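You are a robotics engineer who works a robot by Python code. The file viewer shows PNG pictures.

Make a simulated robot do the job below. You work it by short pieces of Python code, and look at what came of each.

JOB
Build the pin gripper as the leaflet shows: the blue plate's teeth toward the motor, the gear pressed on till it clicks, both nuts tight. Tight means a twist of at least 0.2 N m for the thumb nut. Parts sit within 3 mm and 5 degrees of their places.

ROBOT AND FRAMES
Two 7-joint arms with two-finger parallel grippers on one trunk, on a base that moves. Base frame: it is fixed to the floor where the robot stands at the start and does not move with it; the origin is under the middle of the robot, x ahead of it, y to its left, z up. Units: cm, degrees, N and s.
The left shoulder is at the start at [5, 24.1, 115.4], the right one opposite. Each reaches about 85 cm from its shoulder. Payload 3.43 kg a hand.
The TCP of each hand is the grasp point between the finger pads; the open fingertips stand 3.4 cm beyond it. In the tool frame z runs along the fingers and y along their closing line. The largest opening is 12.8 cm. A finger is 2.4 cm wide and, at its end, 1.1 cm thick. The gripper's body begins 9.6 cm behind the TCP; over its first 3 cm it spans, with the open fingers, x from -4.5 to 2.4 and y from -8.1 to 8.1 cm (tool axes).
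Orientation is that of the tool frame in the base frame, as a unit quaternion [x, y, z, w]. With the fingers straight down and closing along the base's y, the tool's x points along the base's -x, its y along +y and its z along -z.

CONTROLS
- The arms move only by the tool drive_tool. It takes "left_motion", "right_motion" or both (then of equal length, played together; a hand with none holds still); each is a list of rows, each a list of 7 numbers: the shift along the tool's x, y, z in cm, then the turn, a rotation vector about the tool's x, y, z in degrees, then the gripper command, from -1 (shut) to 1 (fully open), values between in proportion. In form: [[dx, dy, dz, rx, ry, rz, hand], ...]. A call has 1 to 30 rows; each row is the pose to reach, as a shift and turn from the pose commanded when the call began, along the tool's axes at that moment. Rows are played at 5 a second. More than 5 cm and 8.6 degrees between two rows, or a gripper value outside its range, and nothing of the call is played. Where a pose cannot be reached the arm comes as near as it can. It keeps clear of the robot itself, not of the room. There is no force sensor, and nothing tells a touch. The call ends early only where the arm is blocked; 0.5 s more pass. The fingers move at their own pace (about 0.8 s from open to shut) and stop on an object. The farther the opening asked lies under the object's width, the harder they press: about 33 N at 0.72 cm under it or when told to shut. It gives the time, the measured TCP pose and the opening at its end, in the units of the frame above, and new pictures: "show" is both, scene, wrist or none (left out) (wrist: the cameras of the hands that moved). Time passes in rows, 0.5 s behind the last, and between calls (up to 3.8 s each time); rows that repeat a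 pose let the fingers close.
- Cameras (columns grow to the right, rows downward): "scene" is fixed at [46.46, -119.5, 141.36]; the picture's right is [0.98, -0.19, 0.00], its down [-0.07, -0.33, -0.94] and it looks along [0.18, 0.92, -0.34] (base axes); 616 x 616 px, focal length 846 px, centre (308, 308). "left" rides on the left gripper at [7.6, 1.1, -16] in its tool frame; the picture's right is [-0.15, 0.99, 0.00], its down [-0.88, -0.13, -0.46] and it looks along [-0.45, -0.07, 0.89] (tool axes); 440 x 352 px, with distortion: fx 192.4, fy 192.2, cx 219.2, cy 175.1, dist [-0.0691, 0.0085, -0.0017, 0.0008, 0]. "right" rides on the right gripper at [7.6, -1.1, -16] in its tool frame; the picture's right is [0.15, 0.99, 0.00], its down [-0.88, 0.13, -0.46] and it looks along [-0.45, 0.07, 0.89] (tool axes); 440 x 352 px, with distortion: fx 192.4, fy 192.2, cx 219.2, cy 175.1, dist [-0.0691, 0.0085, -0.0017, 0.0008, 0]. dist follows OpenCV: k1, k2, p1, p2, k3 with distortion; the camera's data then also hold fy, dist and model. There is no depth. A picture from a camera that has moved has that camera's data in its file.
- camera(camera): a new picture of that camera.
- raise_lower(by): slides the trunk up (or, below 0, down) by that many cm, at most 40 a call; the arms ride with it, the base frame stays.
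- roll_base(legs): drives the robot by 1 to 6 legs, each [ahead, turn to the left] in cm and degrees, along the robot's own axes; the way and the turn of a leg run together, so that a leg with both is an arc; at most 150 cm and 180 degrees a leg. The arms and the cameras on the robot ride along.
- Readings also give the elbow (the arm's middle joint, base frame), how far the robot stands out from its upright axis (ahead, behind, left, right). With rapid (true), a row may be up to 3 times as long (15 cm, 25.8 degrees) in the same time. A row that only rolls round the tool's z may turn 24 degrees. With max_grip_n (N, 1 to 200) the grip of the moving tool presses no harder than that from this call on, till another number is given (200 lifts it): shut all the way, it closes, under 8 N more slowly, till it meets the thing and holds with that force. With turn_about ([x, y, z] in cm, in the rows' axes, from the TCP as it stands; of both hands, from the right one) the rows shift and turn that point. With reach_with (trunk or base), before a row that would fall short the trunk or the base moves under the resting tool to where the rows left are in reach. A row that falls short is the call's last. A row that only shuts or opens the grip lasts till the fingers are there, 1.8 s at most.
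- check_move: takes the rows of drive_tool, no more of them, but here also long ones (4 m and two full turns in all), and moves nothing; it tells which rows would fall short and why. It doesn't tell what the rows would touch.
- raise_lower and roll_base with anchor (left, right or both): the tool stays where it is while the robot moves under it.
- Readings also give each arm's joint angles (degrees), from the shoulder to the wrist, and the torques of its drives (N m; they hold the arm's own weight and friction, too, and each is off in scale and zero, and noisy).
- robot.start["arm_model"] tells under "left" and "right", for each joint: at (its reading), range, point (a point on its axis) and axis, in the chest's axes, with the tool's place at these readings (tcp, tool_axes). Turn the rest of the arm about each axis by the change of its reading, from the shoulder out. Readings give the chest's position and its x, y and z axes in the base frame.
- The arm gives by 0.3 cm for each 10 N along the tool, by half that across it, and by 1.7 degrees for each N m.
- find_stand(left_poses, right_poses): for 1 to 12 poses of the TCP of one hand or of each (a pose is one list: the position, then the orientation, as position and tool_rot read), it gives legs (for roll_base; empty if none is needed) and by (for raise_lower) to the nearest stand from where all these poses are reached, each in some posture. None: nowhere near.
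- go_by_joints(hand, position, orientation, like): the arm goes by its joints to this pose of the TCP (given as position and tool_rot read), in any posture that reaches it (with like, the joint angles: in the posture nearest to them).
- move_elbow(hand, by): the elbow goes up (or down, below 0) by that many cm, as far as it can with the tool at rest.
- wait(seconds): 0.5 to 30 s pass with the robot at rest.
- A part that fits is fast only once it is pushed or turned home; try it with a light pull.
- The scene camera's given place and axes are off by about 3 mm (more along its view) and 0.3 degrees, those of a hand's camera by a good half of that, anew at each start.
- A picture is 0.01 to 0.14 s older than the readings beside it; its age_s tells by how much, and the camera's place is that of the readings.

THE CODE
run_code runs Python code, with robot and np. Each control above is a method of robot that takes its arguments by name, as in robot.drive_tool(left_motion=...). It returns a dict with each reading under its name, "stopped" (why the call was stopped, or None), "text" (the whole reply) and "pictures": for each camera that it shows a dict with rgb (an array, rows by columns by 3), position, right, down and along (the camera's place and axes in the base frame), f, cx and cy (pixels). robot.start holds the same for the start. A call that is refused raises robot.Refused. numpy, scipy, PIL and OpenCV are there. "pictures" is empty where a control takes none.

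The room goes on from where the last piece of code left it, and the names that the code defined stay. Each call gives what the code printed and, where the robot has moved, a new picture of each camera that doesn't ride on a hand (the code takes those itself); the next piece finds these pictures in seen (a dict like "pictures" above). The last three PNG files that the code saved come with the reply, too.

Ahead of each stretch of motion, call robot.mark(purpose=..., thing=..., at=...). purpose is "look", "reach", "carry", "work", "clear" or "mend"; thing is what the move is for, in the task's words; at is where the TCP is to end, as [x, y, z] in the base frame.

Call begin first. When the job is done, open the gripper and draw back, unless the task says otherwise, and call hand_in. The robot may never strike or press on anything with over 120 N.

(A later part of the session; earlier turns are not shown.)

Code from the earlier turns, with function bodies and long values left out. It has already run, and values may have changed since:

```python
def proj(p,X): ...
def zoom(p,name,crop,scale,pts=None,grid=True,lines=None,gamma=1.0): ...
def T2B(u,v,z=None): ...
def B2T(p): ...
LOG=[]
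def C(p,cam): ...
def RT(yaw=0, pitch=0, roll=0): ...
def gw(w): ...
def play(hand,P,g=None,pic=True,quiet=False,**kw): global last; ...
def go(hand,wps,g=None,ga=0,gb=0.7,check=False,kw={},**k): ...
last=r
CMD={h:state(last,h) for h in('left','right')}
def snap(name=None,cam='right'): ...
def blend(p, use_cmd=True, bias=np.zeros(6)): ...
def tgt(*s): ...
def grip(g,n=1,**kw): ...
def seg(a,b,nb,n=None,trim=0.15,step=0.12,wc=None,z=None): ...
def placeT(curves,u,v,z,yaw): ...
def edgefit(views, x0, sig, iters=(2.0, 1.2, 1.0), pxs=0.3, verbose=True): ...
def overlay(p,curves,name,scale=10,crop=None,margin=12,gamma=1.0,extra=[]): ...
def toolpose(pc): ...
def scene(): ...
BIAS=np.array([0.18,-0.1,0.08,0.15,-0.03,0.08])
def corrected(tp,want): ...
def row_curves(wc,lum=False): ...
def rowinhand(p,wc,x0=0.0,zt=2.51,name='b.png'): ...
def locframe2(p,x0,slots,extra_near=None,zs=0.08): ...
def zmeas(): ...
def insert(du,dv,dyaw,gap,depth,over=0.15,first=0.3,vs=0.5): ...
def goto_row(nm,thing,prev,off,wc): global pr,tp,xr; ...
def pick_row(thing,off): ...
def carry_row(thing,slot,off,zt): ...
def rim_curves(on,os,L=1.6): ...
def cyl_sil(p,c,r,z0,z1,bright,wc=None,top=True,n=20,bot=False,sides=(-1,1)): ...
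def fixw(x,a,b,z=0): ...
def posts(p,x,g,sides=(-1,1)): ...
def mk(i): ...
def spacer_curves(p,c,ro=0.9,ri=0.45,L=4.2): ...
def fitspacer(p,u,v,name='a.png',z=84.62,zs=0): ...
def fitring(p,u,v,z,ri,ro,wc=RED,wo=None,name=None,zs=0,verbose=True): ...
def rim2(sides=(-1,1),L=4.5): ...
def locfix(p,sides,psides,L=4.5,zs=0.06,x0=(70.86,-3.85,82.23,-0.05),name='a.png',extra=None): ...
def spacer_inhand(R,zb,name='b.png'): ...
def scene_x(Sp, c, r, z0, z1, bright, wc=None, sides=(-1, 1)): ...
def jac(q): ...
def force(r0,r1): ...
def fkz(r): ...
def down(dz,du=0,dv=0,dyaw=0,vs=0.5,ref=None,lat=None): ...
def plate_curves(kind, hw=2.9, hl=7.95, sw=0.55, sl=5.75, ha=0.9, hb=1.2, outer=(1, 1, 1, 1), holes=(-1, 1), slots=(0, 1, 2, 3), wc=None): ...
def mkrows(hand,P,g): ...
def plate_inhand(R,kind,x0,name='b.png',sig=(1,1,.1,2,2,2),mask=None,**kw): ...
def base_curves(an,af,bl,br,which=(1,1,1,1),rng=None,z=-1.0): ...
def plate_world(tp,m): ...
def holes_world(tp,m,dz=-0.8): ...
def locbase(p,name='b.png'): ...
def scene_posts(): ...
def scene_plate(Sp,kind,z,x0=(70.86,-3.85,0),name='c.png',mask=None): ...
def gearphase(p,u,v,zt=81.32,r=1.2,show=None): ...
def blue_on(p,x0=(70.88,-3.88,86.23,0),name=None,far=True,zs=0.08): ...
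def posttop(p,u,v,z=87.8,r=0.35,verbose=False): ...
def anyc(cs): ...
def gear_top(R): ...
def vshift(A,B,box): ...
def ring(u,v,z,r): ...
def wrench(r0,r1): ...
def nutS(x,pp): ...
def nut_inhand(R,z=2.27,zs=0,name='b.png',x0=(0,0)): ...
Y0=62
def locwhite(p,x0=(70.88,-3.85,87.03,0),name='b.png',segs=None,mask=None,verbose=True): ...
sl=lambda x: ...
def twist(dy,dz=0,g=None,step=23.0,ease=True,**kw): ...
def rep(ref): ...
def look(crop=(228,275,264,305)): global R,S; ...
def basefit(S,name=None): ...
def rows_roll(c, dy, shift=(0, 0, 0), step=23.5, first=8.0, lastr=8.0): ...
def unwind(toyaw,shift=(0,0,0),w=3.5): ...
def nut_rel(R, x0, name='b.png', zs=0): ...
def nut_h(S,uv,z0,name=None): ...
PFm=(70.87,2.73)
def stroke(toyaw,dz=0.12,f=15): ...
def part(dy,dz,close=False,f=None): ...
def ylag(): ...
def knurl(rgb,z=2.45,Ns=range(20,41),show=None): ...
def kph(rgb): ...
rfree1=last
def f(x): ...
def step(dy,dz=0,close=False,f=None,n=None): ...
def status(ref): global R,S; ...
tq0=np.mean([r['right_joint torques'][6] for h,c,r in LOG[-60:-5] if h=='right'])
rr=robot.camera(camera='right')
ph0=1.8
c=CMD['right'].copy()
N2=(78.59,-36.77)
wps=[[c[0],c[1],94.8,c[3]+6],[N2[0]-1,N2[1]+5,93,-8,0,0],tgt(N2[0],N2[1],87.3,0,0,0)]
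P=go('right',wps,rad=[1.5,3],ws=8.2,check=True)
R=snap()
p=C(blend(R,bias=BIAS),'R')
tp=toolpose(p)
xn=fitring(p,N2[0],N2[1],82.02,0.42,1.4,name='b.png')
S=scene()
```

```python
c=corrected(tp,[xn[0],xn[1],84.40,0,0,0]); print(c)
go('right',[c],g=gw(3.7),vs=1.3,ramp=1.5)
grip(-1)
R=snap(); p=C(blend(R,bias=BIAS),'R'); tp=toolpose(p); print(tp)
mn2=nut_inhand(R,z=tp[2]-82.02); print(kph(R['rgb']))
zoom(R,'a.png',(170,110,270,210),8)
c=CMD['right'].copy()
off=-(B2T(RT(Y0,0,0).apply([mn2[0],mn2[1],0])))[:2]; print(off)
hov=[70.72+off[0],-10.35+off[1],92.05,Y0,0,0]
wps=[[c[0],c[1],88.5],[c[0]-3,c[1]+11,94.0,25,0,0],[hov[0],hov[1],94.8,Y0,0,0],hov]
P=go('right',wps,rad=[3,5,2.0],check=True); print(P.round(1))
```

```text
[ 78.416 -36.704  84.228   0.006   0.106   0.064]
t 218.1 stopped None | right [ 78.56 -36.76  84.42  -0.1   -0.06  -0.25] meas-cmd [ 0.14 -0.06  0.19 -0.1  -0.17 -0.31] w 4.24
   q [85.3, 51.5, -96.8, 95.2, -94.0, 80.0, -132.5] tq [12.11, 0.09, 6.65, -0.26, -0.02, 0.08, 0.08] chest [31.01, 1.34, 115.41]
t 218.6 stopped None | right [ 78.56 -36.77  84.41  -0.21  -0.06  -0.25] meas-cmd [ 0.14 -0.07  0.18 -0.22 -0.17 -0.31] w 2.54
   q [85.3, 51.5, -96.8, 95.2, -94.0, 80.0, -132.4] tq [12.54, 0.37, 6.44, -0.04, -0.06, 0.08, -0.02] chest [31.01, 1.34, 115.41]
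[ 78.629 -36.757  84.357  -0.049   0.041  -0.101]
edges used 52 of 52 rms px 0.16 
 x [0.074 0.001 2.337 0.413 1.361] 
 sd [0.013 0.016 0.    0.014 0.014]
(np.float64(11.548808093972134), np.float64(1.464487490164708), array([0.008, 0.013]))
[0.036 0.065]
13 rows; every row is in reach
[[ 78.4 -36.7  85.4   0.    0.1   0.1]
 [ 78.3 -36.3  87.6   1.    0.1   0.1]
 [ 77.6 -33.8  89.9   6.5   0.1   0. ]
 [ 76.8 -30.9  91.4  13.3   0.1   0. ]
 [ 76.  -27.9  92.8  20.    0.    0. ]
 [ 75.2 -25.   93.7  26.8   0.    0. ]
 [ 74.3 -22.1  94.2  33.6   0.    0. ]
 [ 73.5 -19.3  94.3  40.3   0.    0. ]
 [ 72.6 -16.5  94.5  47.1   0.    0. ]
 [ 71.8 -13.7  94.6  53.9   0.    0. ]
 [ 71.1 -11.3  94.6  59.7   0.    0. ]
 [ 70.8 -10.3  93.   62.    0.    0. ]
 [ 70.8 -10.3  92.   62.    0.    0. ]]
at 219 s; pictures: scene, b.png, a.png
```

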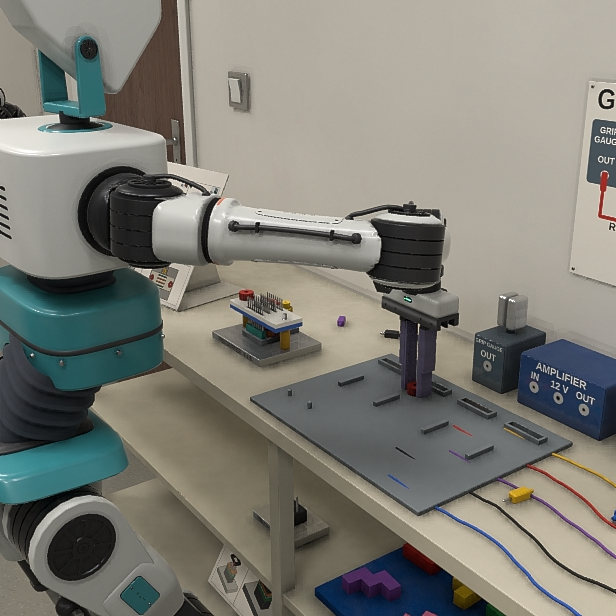

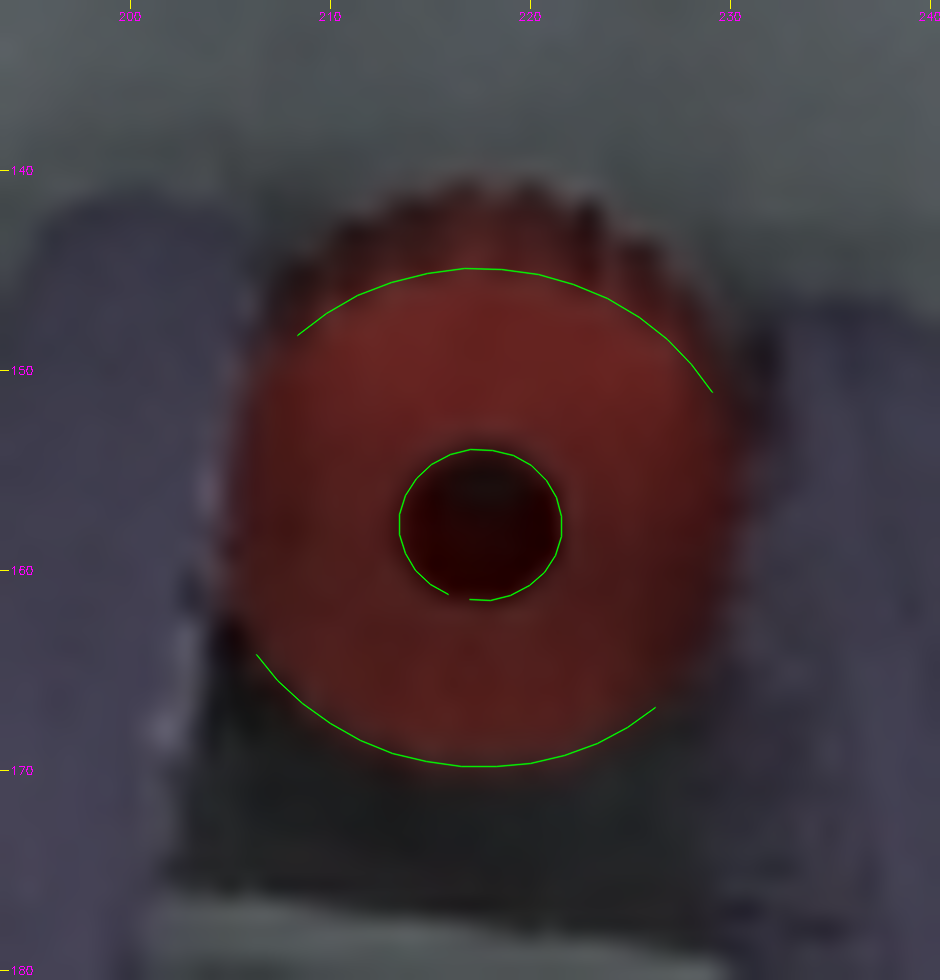

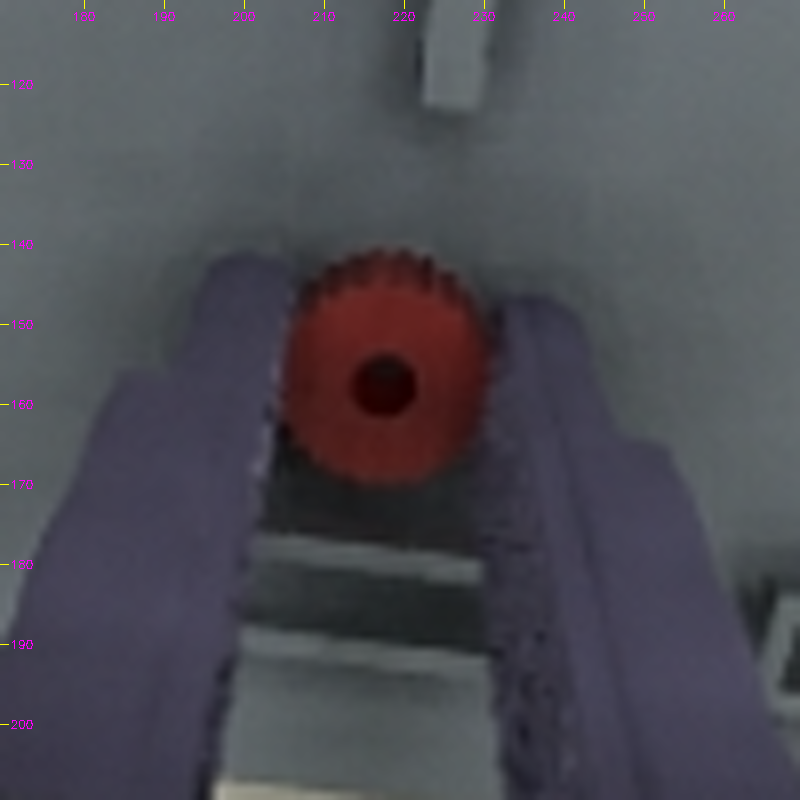

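```python
robot.mark(purpose='carry',thing='thumb nut',at=list(T2B(hov[0],hov[1],91.2)))
go('right',wps,rad=[3,5,2.0],vs=3.2)
R=snap(); p=C(blend(R,bias=BIAS),'R'); tp=toolpose(p); print(tp, kph(R['rgb']))
zoom(R,'a.png',(150,80,290,220),7)
S=scene(); zoom(S,'c.png',(265,292,305,328),24,gamma=0.8,lines=[proj(C(S,'S'),np.array([T2B(70.87,-10.47,z) for z in(86.9,90.5)]))])
print('nut',B2T(T2B(*tp[:3])+RT(*tp[3:]).apply([mn2[0],mn2[1],3.74])))
```

```text
t 221.8 stopped None | right [ 70.89 -10.39  92.19  62.19  -0.01  -0.16] meas-cmd [ 0.14 -0.11  0.14  0.19 -0.01 -0.16] w 2.54
   q [91.7, 15.7, -91.3, 96.8, -88.5, 88.9, -157.9] tq [13.3, -0.83, 6.88, -0.27, -0.03, 0.04, 0.05] chest [31.01, 1.34, 115.43]
[ 70.939 -10.361  92.117  62.151  -0.017  -0.051] (np.float64(3.543332504959779), np.float64(9.661763600742752), array([0.024, 0.015]))
nut [ 70.907 -10.426  88.377]
at 222 s; pictures: scene, a.png, c.png
```

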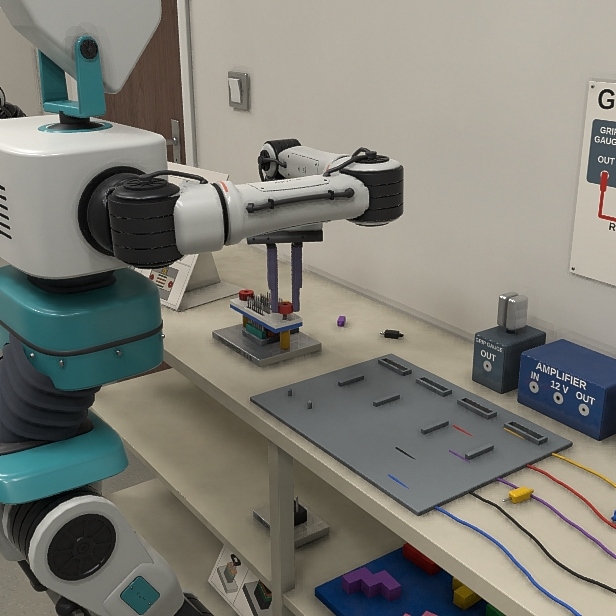

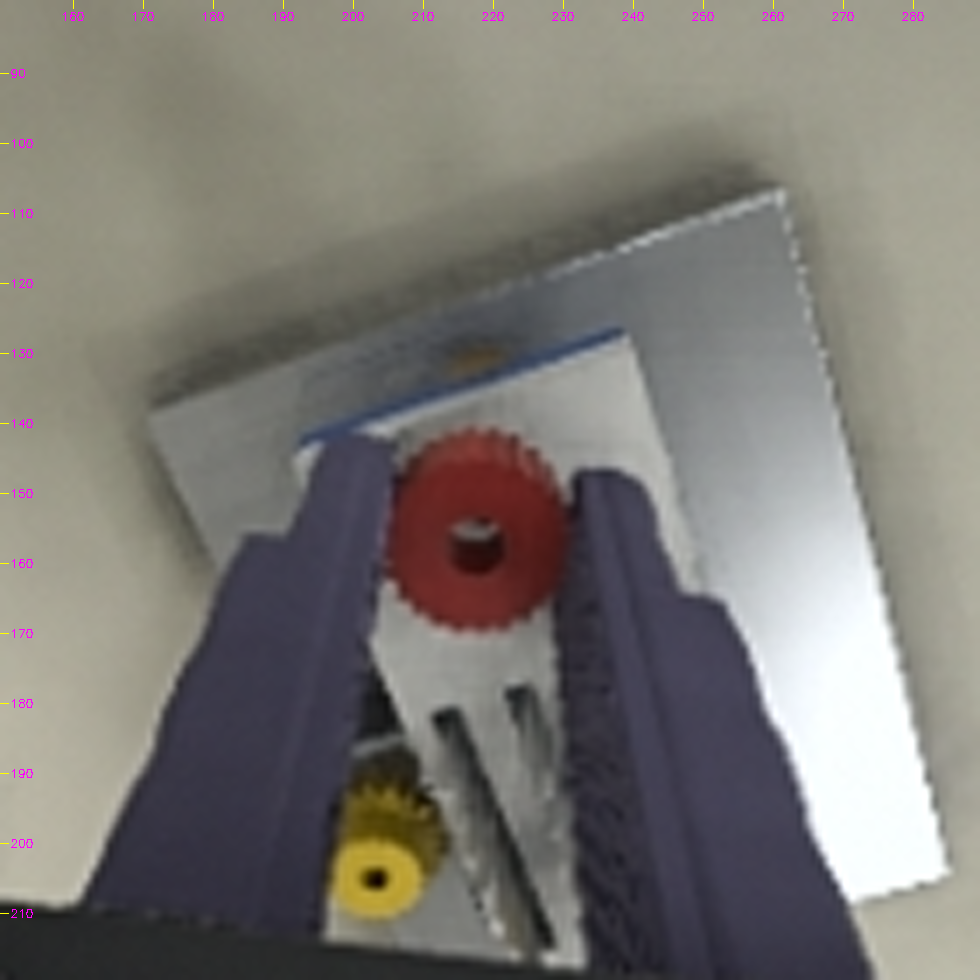

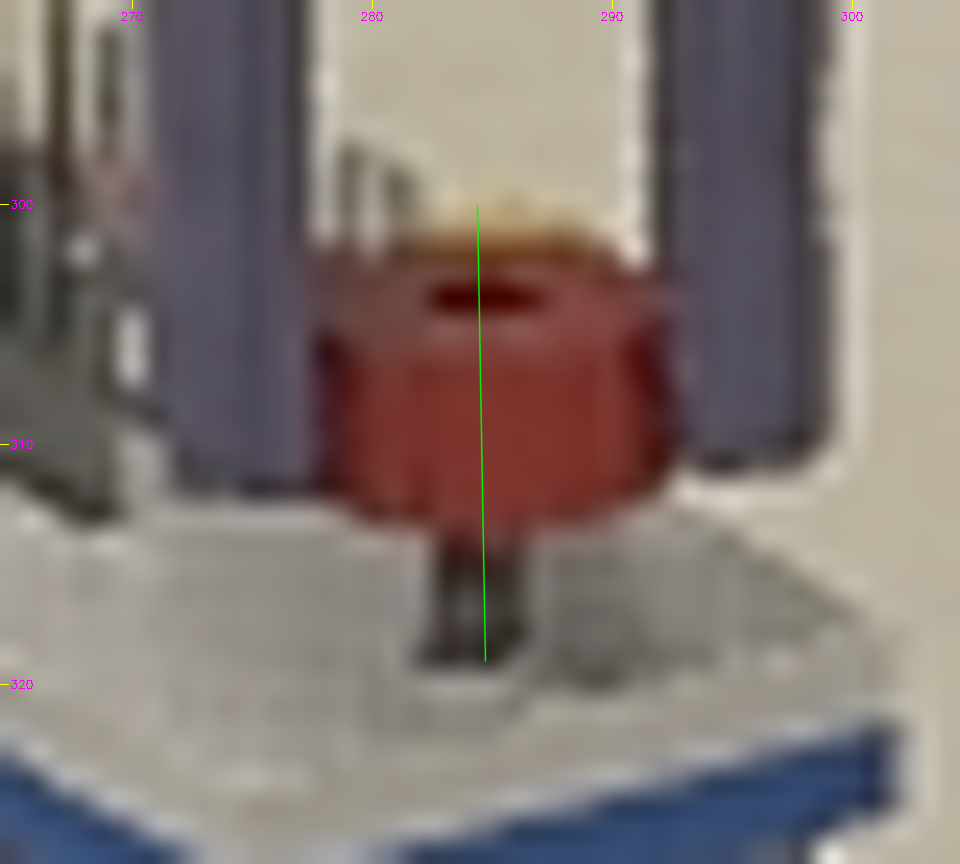

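```python
sl=lambda x:(p,placeT([seg((-2.9,-8,0),(0.8,-8,0),(0,1,0),trim=0.2,step=.15,wc=(1,0,0)),seg((-2.9,-8,0),(-2.9,-5.3,0),(1,0,0),trim=0.2,step=.15,wc=(1,0,0)),seg((2.9,-4,0),(2.9,-2.5,0),(-1,0,0),trim=0.1,step=.15,wc=(1,0,0))],*x))
xx=edgefit([(sl,None)],[70.84,-3.87,87.02,0],[1,1,0,.3],iters=(2,1,1)); overlay(*sl(xx),'b.png'); print('hole by plate',B2T(fixw(xx,0,-6.6)))
f=lambda x:(p,placeT(base_curves(6.7,6.7,8.4,8.4,(1,1,0,1),rng={0:(-8.4,8.4),1:[(-8.4,-5)],3:[(-6.7,6.7)]}),*x))
fx=edgefit([(f,None)],[70.86,-3.85,82.23,0],[1,1,0,1],iters=(2,1,1)); overlay(*f(fx),'a.png'); print('post by base',B2T(fixw(fx,0,-6.6,5.57)))
```

```text
edges used 45 of 45 rms px 0.11 
 x [70.786 -3.937 87.02  -0.083] 
 sd [0.032 0.016 0.    0.284]
hole by plate [ 70.777 -10.537  87.02 ]
edges used 113 of 120 rms px 0.12 
 x [70.883 -3.81  82.23   0.076] 
 sd [0.013 0.016 0.    0.117]
post by base [ 70.892 -10.41   87.8  ]
at 222 s; pictures: b.png, a.png
```

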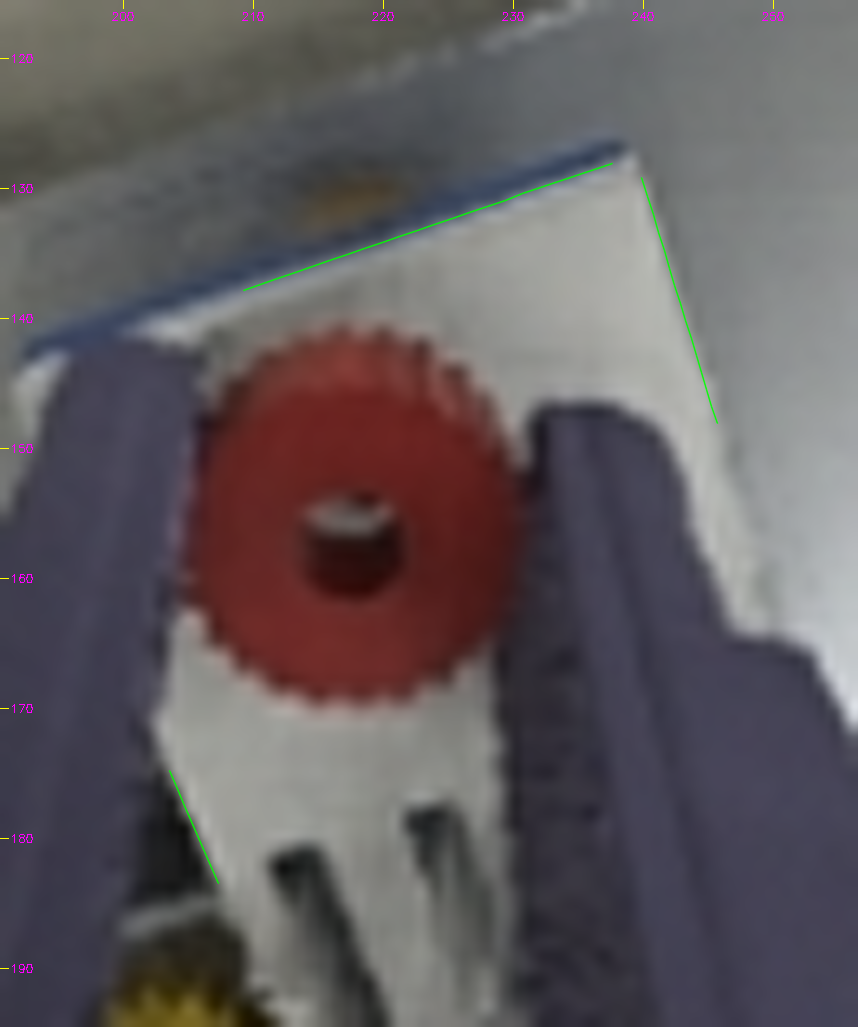

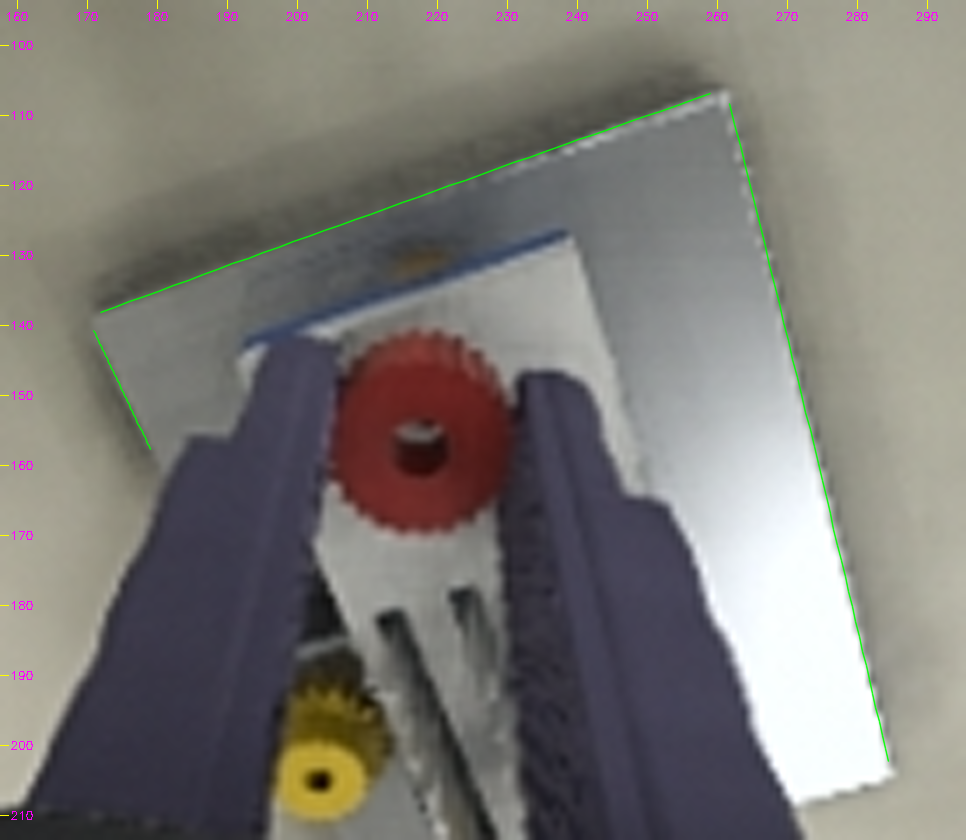

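```python
rfree=last
F,lag=down(1.08,du=-0.045,dv=0.02,vs=0.35,lat=0.2)
PNm=(70.87,-10.47); CR=(265,292,305,328)
look(CR); S2a=S
p=C(blend(R,bias=BIAS),'R'); tp=toolpose(p); print(tp, kph(R['rgb']))
print(nut_h(S,PNm,88.9,'b.png')); print(wrench(rfree,last))
```

```text
t 222.9 stopped None | right [ 70.75 -10.43  91.31  62.19   0.     0.  ] meas-cmd [ 0.03 -0.16  0.34  0.19  0.    0.  ] w 2.54
   q [90.9, 15.7, -91.9, 96.9, -89.4, 88.2, -157.8] tq [11.65, -0.12, 5.59, 0.03, -0.19, -0.31, 0.02] chest [30.98, 1.32, 115.44]
   force [ 0.8  1.3 -5.1] lag 0.24
[ 70.848 -10.411  91.258  62.137  -0.018   0.028] (np.float64(4.456526427899843), np.float64(11.03343063062867), array([ 0.037, -0.004]))
[-0.017 88.892  0.401]
(array([-1.383, -3.08 , -5.066]), array([ 1.059, -0.522,  0.031]), array([1.438, 1.789, 0.81 , 0.434, 0.355, 0.05 ]))
at 223 s; pictures: scene, a.png, c.png, b.png
```

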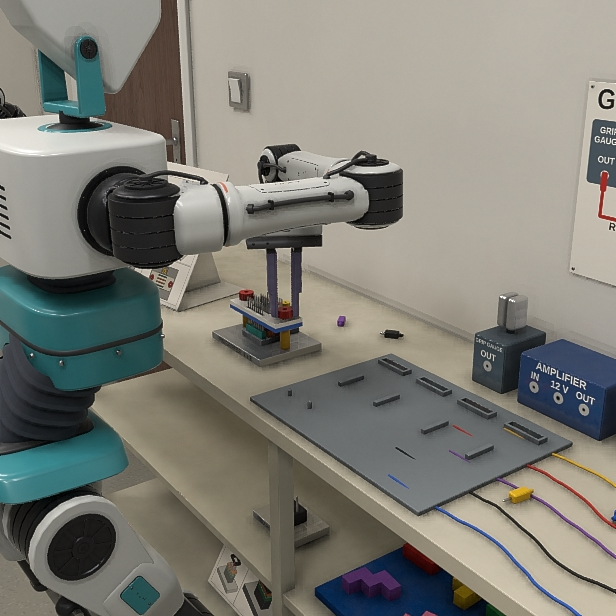

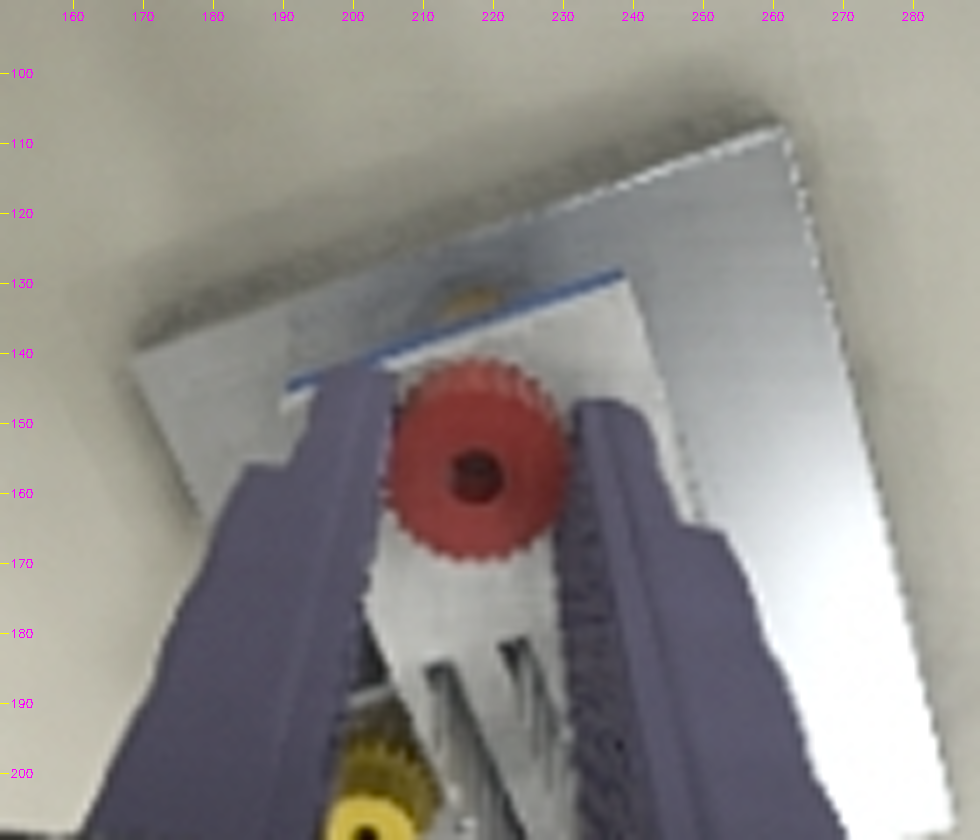

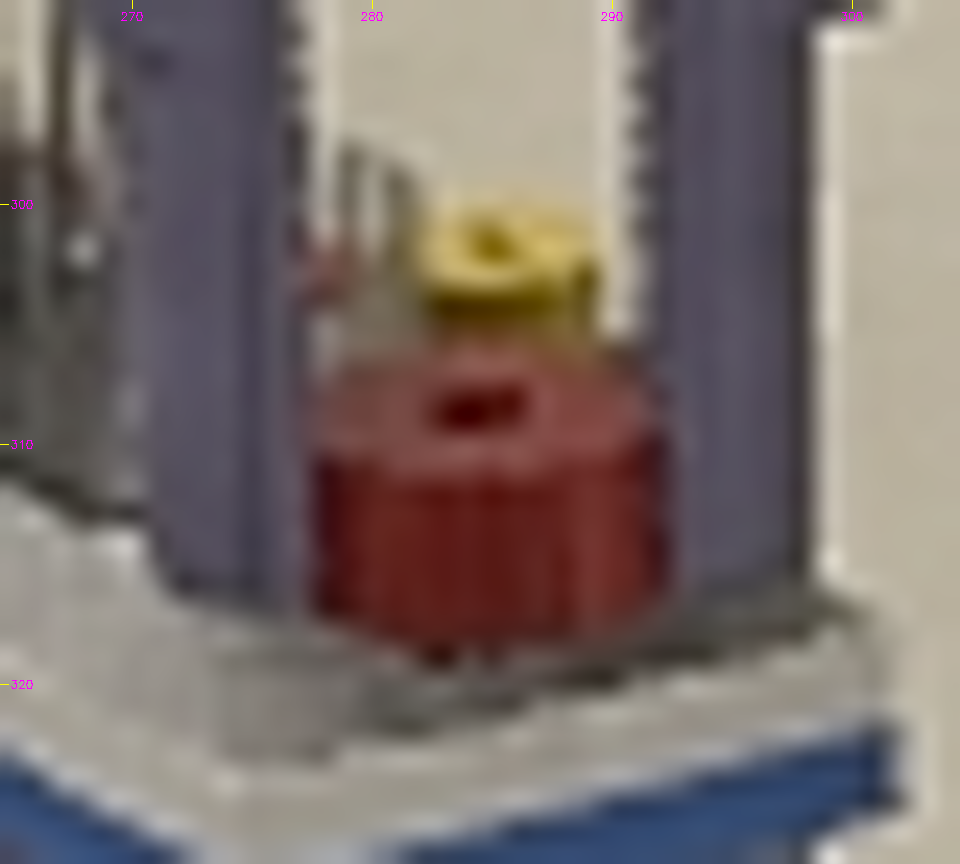

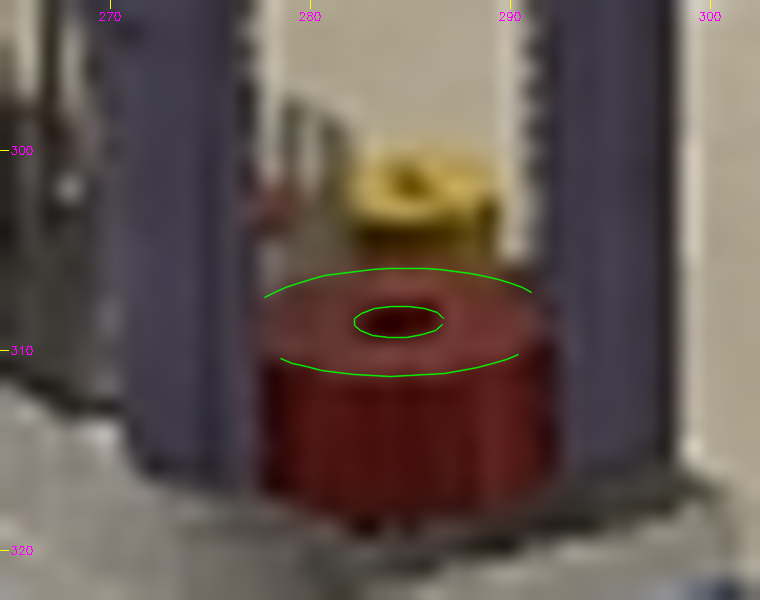

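```python
robot.mark(purpose='work',thing='thumb nut',at=list(T2B(*CMD['right'][:3])))
c=CMD['right'].copy(); P=rows_roll(c,-260-c[3],(-0.02,-0.035,0))
play('right',P,[-1]*len(P)); tq,ph,b=status(rfree)
if abs(tq)<0.12 and abs(b[3]+0.13)<0.4:
    unwind(-260+315+(ph-1.4 if abs(ph-4.4)<2 else 0),shift=(0,0,0.2)); rfree1=last; status(rfree)
    print(nut_h(S,PNm,88.78,'b.png'))
look(CR)
```

```text
t 226.5 stopped None | right [ 70.76 -10.34  91.29  99.95   0.05   0.1 ] meas-cmd [ 0.07 -0.04  0.32 -0.05  0.05  0.1 ] w 2.54
   q [94.6, 15.6, -95.8, 96.9, -86.0, 85.0, 164.2] tq [13.25, 1.19, 5.22, -0.9, -0.53, 0.25, 0.04] chest [31.0, 1.32, 114.91]
yaw -260.0 lag -0.05 q7 164.2 tq7 0.04 w 2.54 F [ 2.2 -1.4 -3.7] knurl 3.5 (amp 6) [0.04 0.02] base [70.91 -3.6  -0.13]
t 230.5 stopped None | right [ 70.81 -10.45  91.3   57.24  -0.02  -0.32] meas-cmd [ 0.12 -0.15  0.13  0.17 -0.02 -0.32] w 3.46
   q [90.9, 15.7, -92.0, 97.2, -89.7, 88.2, -152.7] tq [13.76, 0.46, 6.62, 0.08, -0.09, 0.03, 0.04] chest [30.99, 1.34, 115.48]
yaw 57.1 lag 0.17 q7 -152.7 tq7 0.04 w 3.46 F [ 0.2 -0.2 -0.3] knurl 3.2 (amp 7) [ 0.08 -0.  ] base [70.92 -3.6  -0.1 ]
[-0.01  88.793  0.396]
at 231 s; pictures: scene, b.png, a.png, c.png
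```

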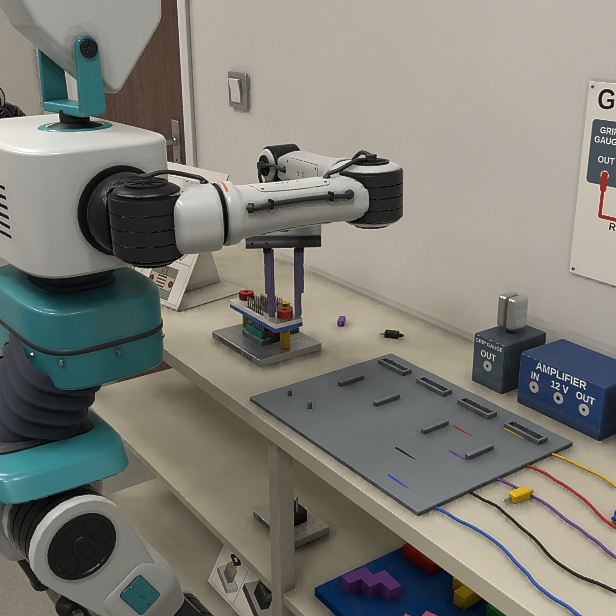

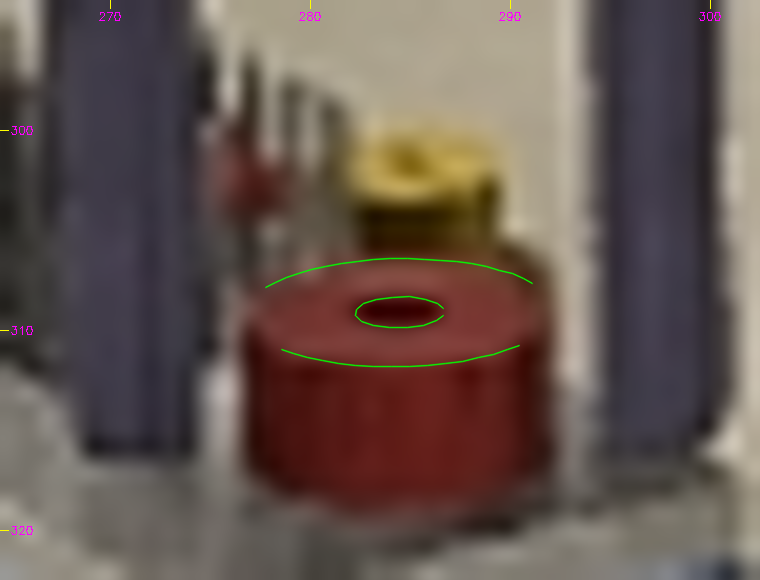

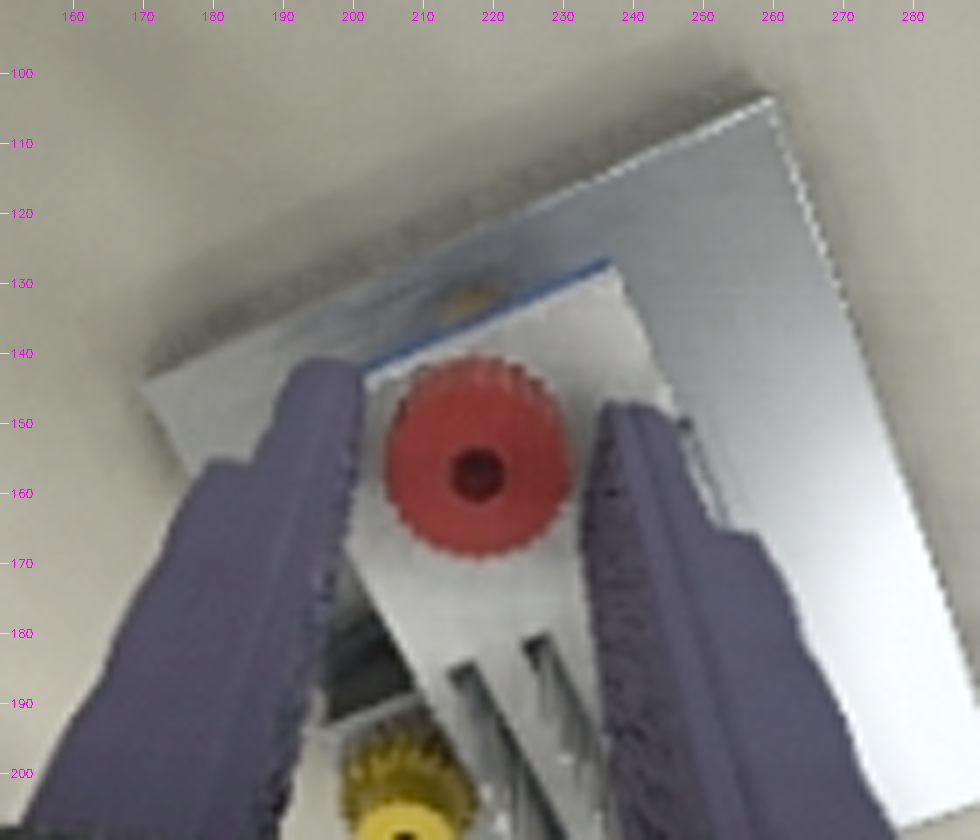

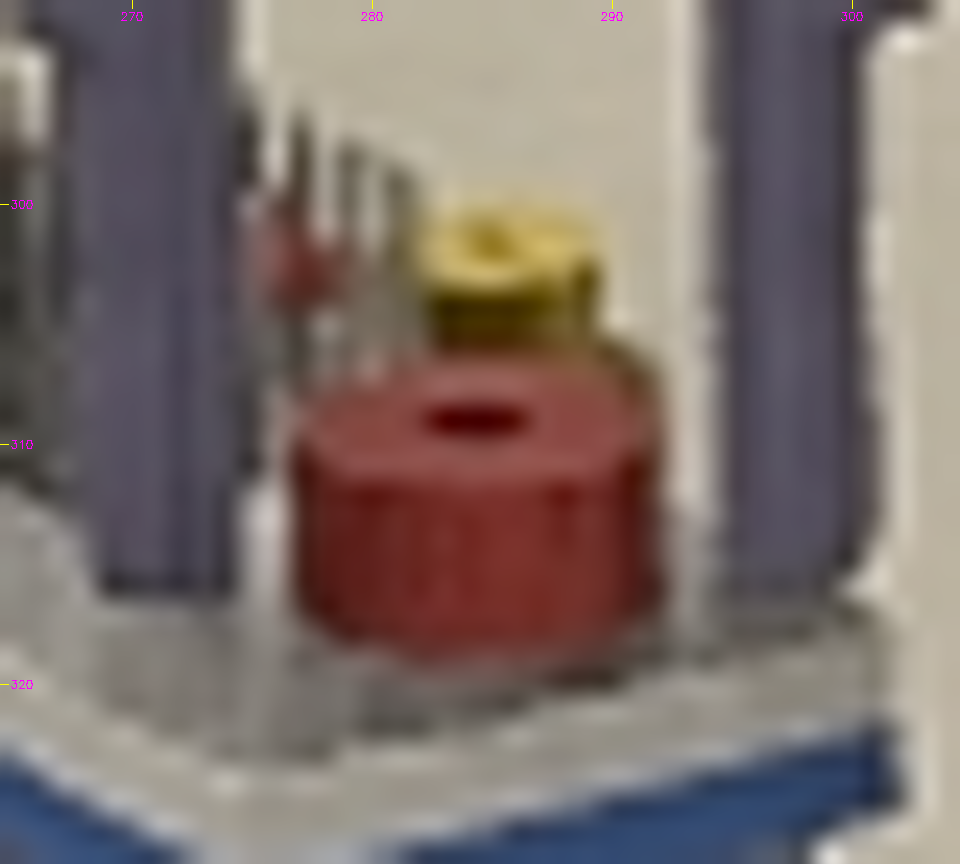

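```python
tot2=322.0
for k in range(3):
    y0=CMD['right'][3]
    stroke(-260,dz=0.11,f=28); tot2+=y0+260; tq,ph,b=status(rfree1)
    if abs(tq)>0.13 or abs(b[3]+0.13)>0.4: break
    unwind(55.0 if k else 56.0); rfree1=last; status(rfree1)
    h=nut_h(S,PNm,88.892-tot2/360*0.125,'b.png'); print('total',tot2,'height',h)
    if abs(h[1]-(88.892-tot2/360*0.125))>0.07: break
look(CR)
```

```text
t 234.8 stopped None | right [ 70.76 -10.43  91.29 100.05   0.1   -0.05] meas-cmd [ 0.07 -0.13  0.23  0.05  0.1  -0.05] w 2.58
   q [94.7, 15.6, -96.1, 97.1, -86.2, 84.6, 164.2] tq [13.77, 1.67, 6.43, -1.82, -0.61, 0.23, -0.09] chest [30.95, 1.37, 115.12]
yaw -260.0 lag 0.05 q7 164.2 tq7 -0.09 w 2.58 F [ 2.6 -1.1 -0.1] knurl 1.4 (amp 7) [0.07 0.03] base [70.92 -3.6  -0.12]
t 238.8 stopped None | right [ 70.77 -10.49  91.41  56.18  -0.03  -0.32] meas-cmd [ 0.08 -0.19  0.35  0.18 -0.03 -0.32] w 3.47
   q [90.7, 15.8, -91.9, 97.2, -89.8, 88.3, -151.7] tq [13.52, -0.84, 6.51, -0.09, -0.05, 0.05, 0.03] chest [30.99, 1.36, 115.43]
yaw 56.0 lag 0.18 q7 -151.7 tq7 0.03 w 3.47 F [0. 0. 0.] knurl 2.3 (amp 6) [0.07 0.02] base [70.92 -3.59 -0.11]
total 639.0709668829338 height [-0.037 88.672  0.396]
t 243.1 stopped None | right [ 70.73 -10.43  90.98  99.95   0.     0.  ] meas-cmd [ 0.04 -0.13  0.03 -0.05  0.    0.  ] w 2.58
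   q [92.7, 15.7, -94.7, 97.0, -87.9, 85.8, 164.3] tq [14.46, 0.85, 5.51, -0.91, -0.75, 0.46, -0.01] chest [31.03, 1.26, 115.62]
yaw -260.0 lag -0.05 q7 164.3 tq7 -0.01 w 2.58 F [ 2.8 -2.1 -1.3] knurl 2.2 (amp 6) [0.05 0.01] base [70.92 -3.59 -0.13]
t 247.1 stopped None | right [ 70.78 -10.44  90.99  55.29  -0.09  -0.07] meas-cmd [ 0.09 -0.14  0.04  0.29 -0.09 -0.07] w 3.49
   q [90.6, 15.9, -91.8, 97.1, -89.7, 88.3, -150.8] tq [13.27, 0.09, 6.64, -0.24, 0.05, -0.06, 0.0] chest [30.9, 1.23, 115.31]
yaw 55.0 lag 0.29 q7 -150.8 tq7 0.00 w 3.49 F [0. 0. 0.] knurl 3.1 (amp 6) [0.08 0.  ] base [70.92 -3.6  -0.1 ]
total 955.0709668829338 height [-0.011 88.573  0.4  ]
t 251.4 stopped None | right [ 70.75 -10.43  91.07  99.79  -0.26   0.01] meas-cmd [ 0.06 -0.13  0.23 -0.21 -0.26  0.01] w 2.57
   q [93.6, 15.8, -94.9, 97.1, -87.0, 85.5, 164.4] tq [14.08, 0.88, 6.35, -1.38, -0.63, 0.21, -0.02] chest [30.94, 1.22, 115.07]
yaw -260.0 lag -0.21 q7 164.4 tq7 -0.02 w 2.57 F [ 2.8 -1.4 -0. ] knurl 2.7 (amp 4) [0.07 0.01] base [70.92 -3.6  -0.1 ]
t 255.2 stopped None | right [ 70.81 -10.36  91.1   55.45   0.07  -0.09] meas-cmd [ 0.12 -0.06  0.26  0.45  0.07 -0.09] w 3.46
   q [90.7, 15.7, -92.3, 96.8, -89.5, 87.9, -151.2] tq [13.07, -0.46, 6.58, -0.62, 0.03, 0.07, 0.05] chest [30.95, 1.27, 115.43]
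yaw 55.0 lag 0.45 q7 -151.2 tq7 0.05 w 3.46 F [0. 0. 0.] knurl 2.9 (amp 8) [0.07 0.03] base [70.92 -3.6  -0.11]
total 1270.0709668829338 height [-0.045 88.453  0.406]
at 255 s; pictures: scene, b.png, a.png, c.png
```

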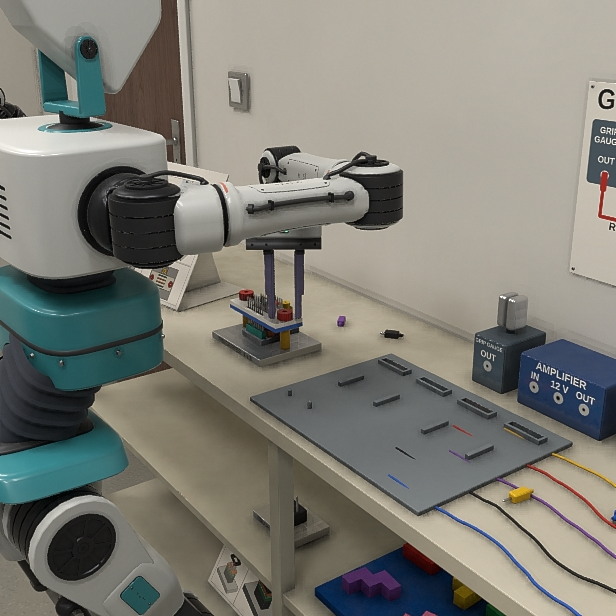

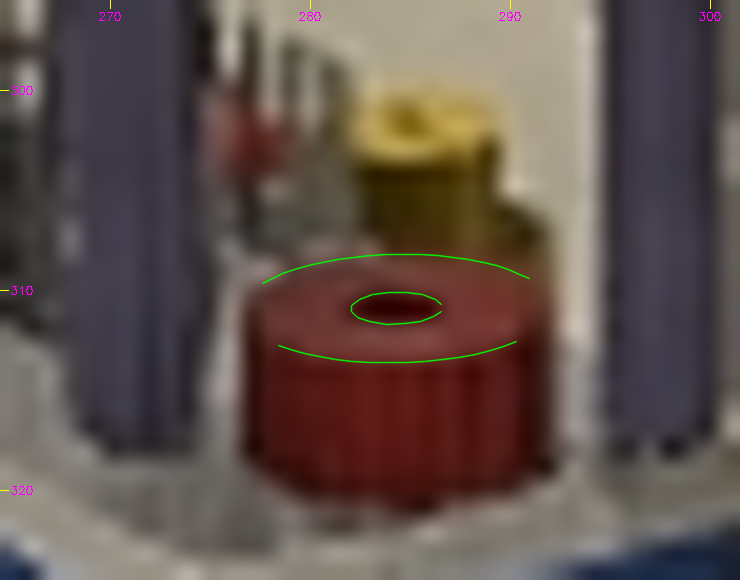

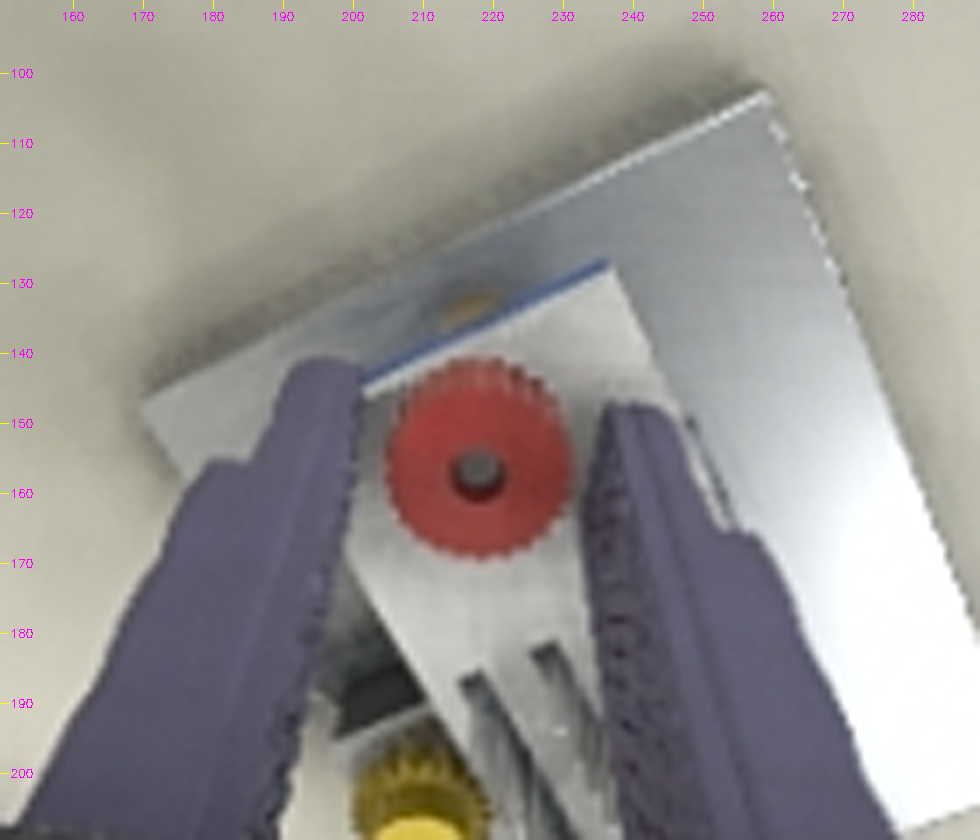

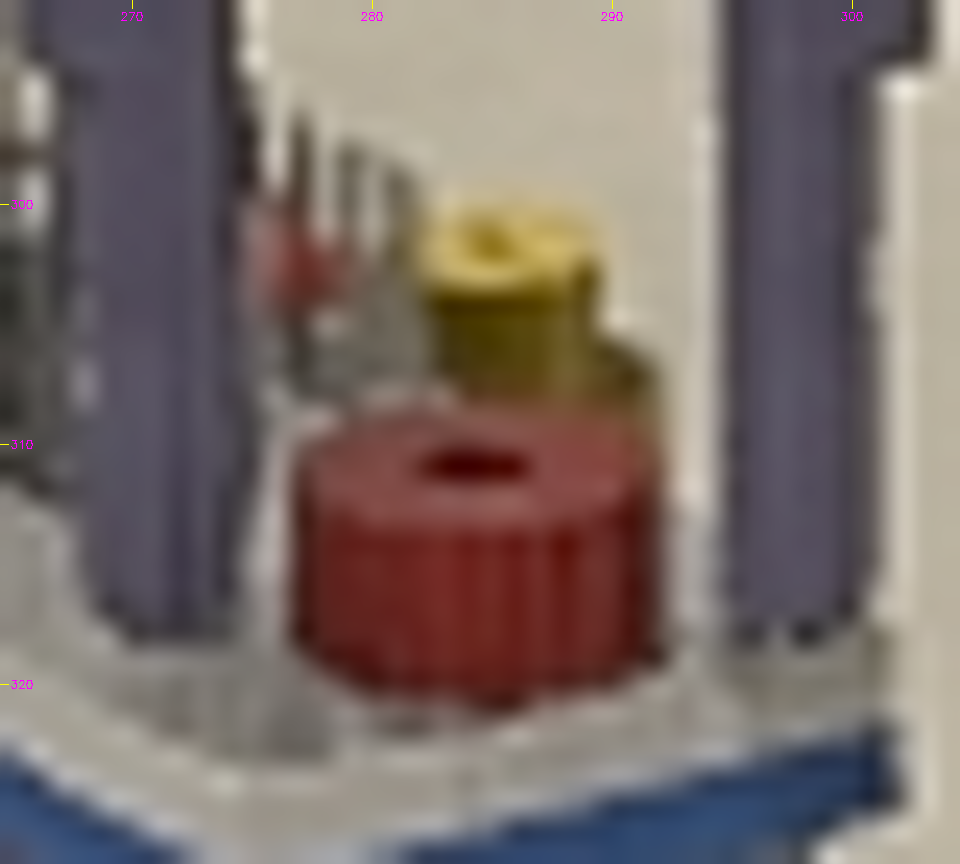

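```python
step(-115,0.05,close=True,f=28); tq,ph,b=status(rfree1)
for i in range(9):
    if tq>0.36 or abs(b[3]+0.12)>0.4: break
    d=22 if tq<0.1 else (14 if tq<0.25 else 8)
    step(-d,n=2); tq,ph,b=status(rfree1)
look(CR)
```

```text
yaw -60.0 lag -0.00 q7 -35.8 tq7 0.05 w 2.58 F [ 1.8  2.5 -1.3] knurl 3.0 (amp 7) [0.07 0.  ] base [70.92 -3.6  -0.12]
yaw -82.0 lag 0.26 q7 -14.0 tq7 0.14 w 2.58 F [ 2.5  2.9 -0.5] knurl 3.3 (amp 7) [ 0.07 -0.01] base [70.92 -3.59 -0.12]
yaw -96.0 lag 0.14 q7 0.1 tq7 0.05 w 2.58 F [1.8 2.6 0.3] knurl 3.1 (amp 8) [ 0.07 -0.01] base [70.92 -3.59 -0.09]
yaw -118.0 lag 0.11 q7 22.4 tq7 0.04 w 2.50 F [1.4 0.6 1.2] knurl 11.1 (amp 9) [-0.06  0.  ] base [70.92 -3.59 -0.12]
yaw -140.0 lag 0.52 q7 43.7 tq7 0.24 w 2.47 F [-0.2  0.3 -0.5] knurl 1.2 (amp 7) [-0.1 -0. ] base [70.92 -3.59 -0.13]
yaw -154.0 lag 0.93 q7 57.3 tq7 0.50 w 2.47 F [-0.4  0.1  0.3] knurl 3.0 (amp 6) [-0.07 -0.  ] base [70.92 -3.59 -0.13]
at 262 s; pictures: scene, a.png, c.png
```

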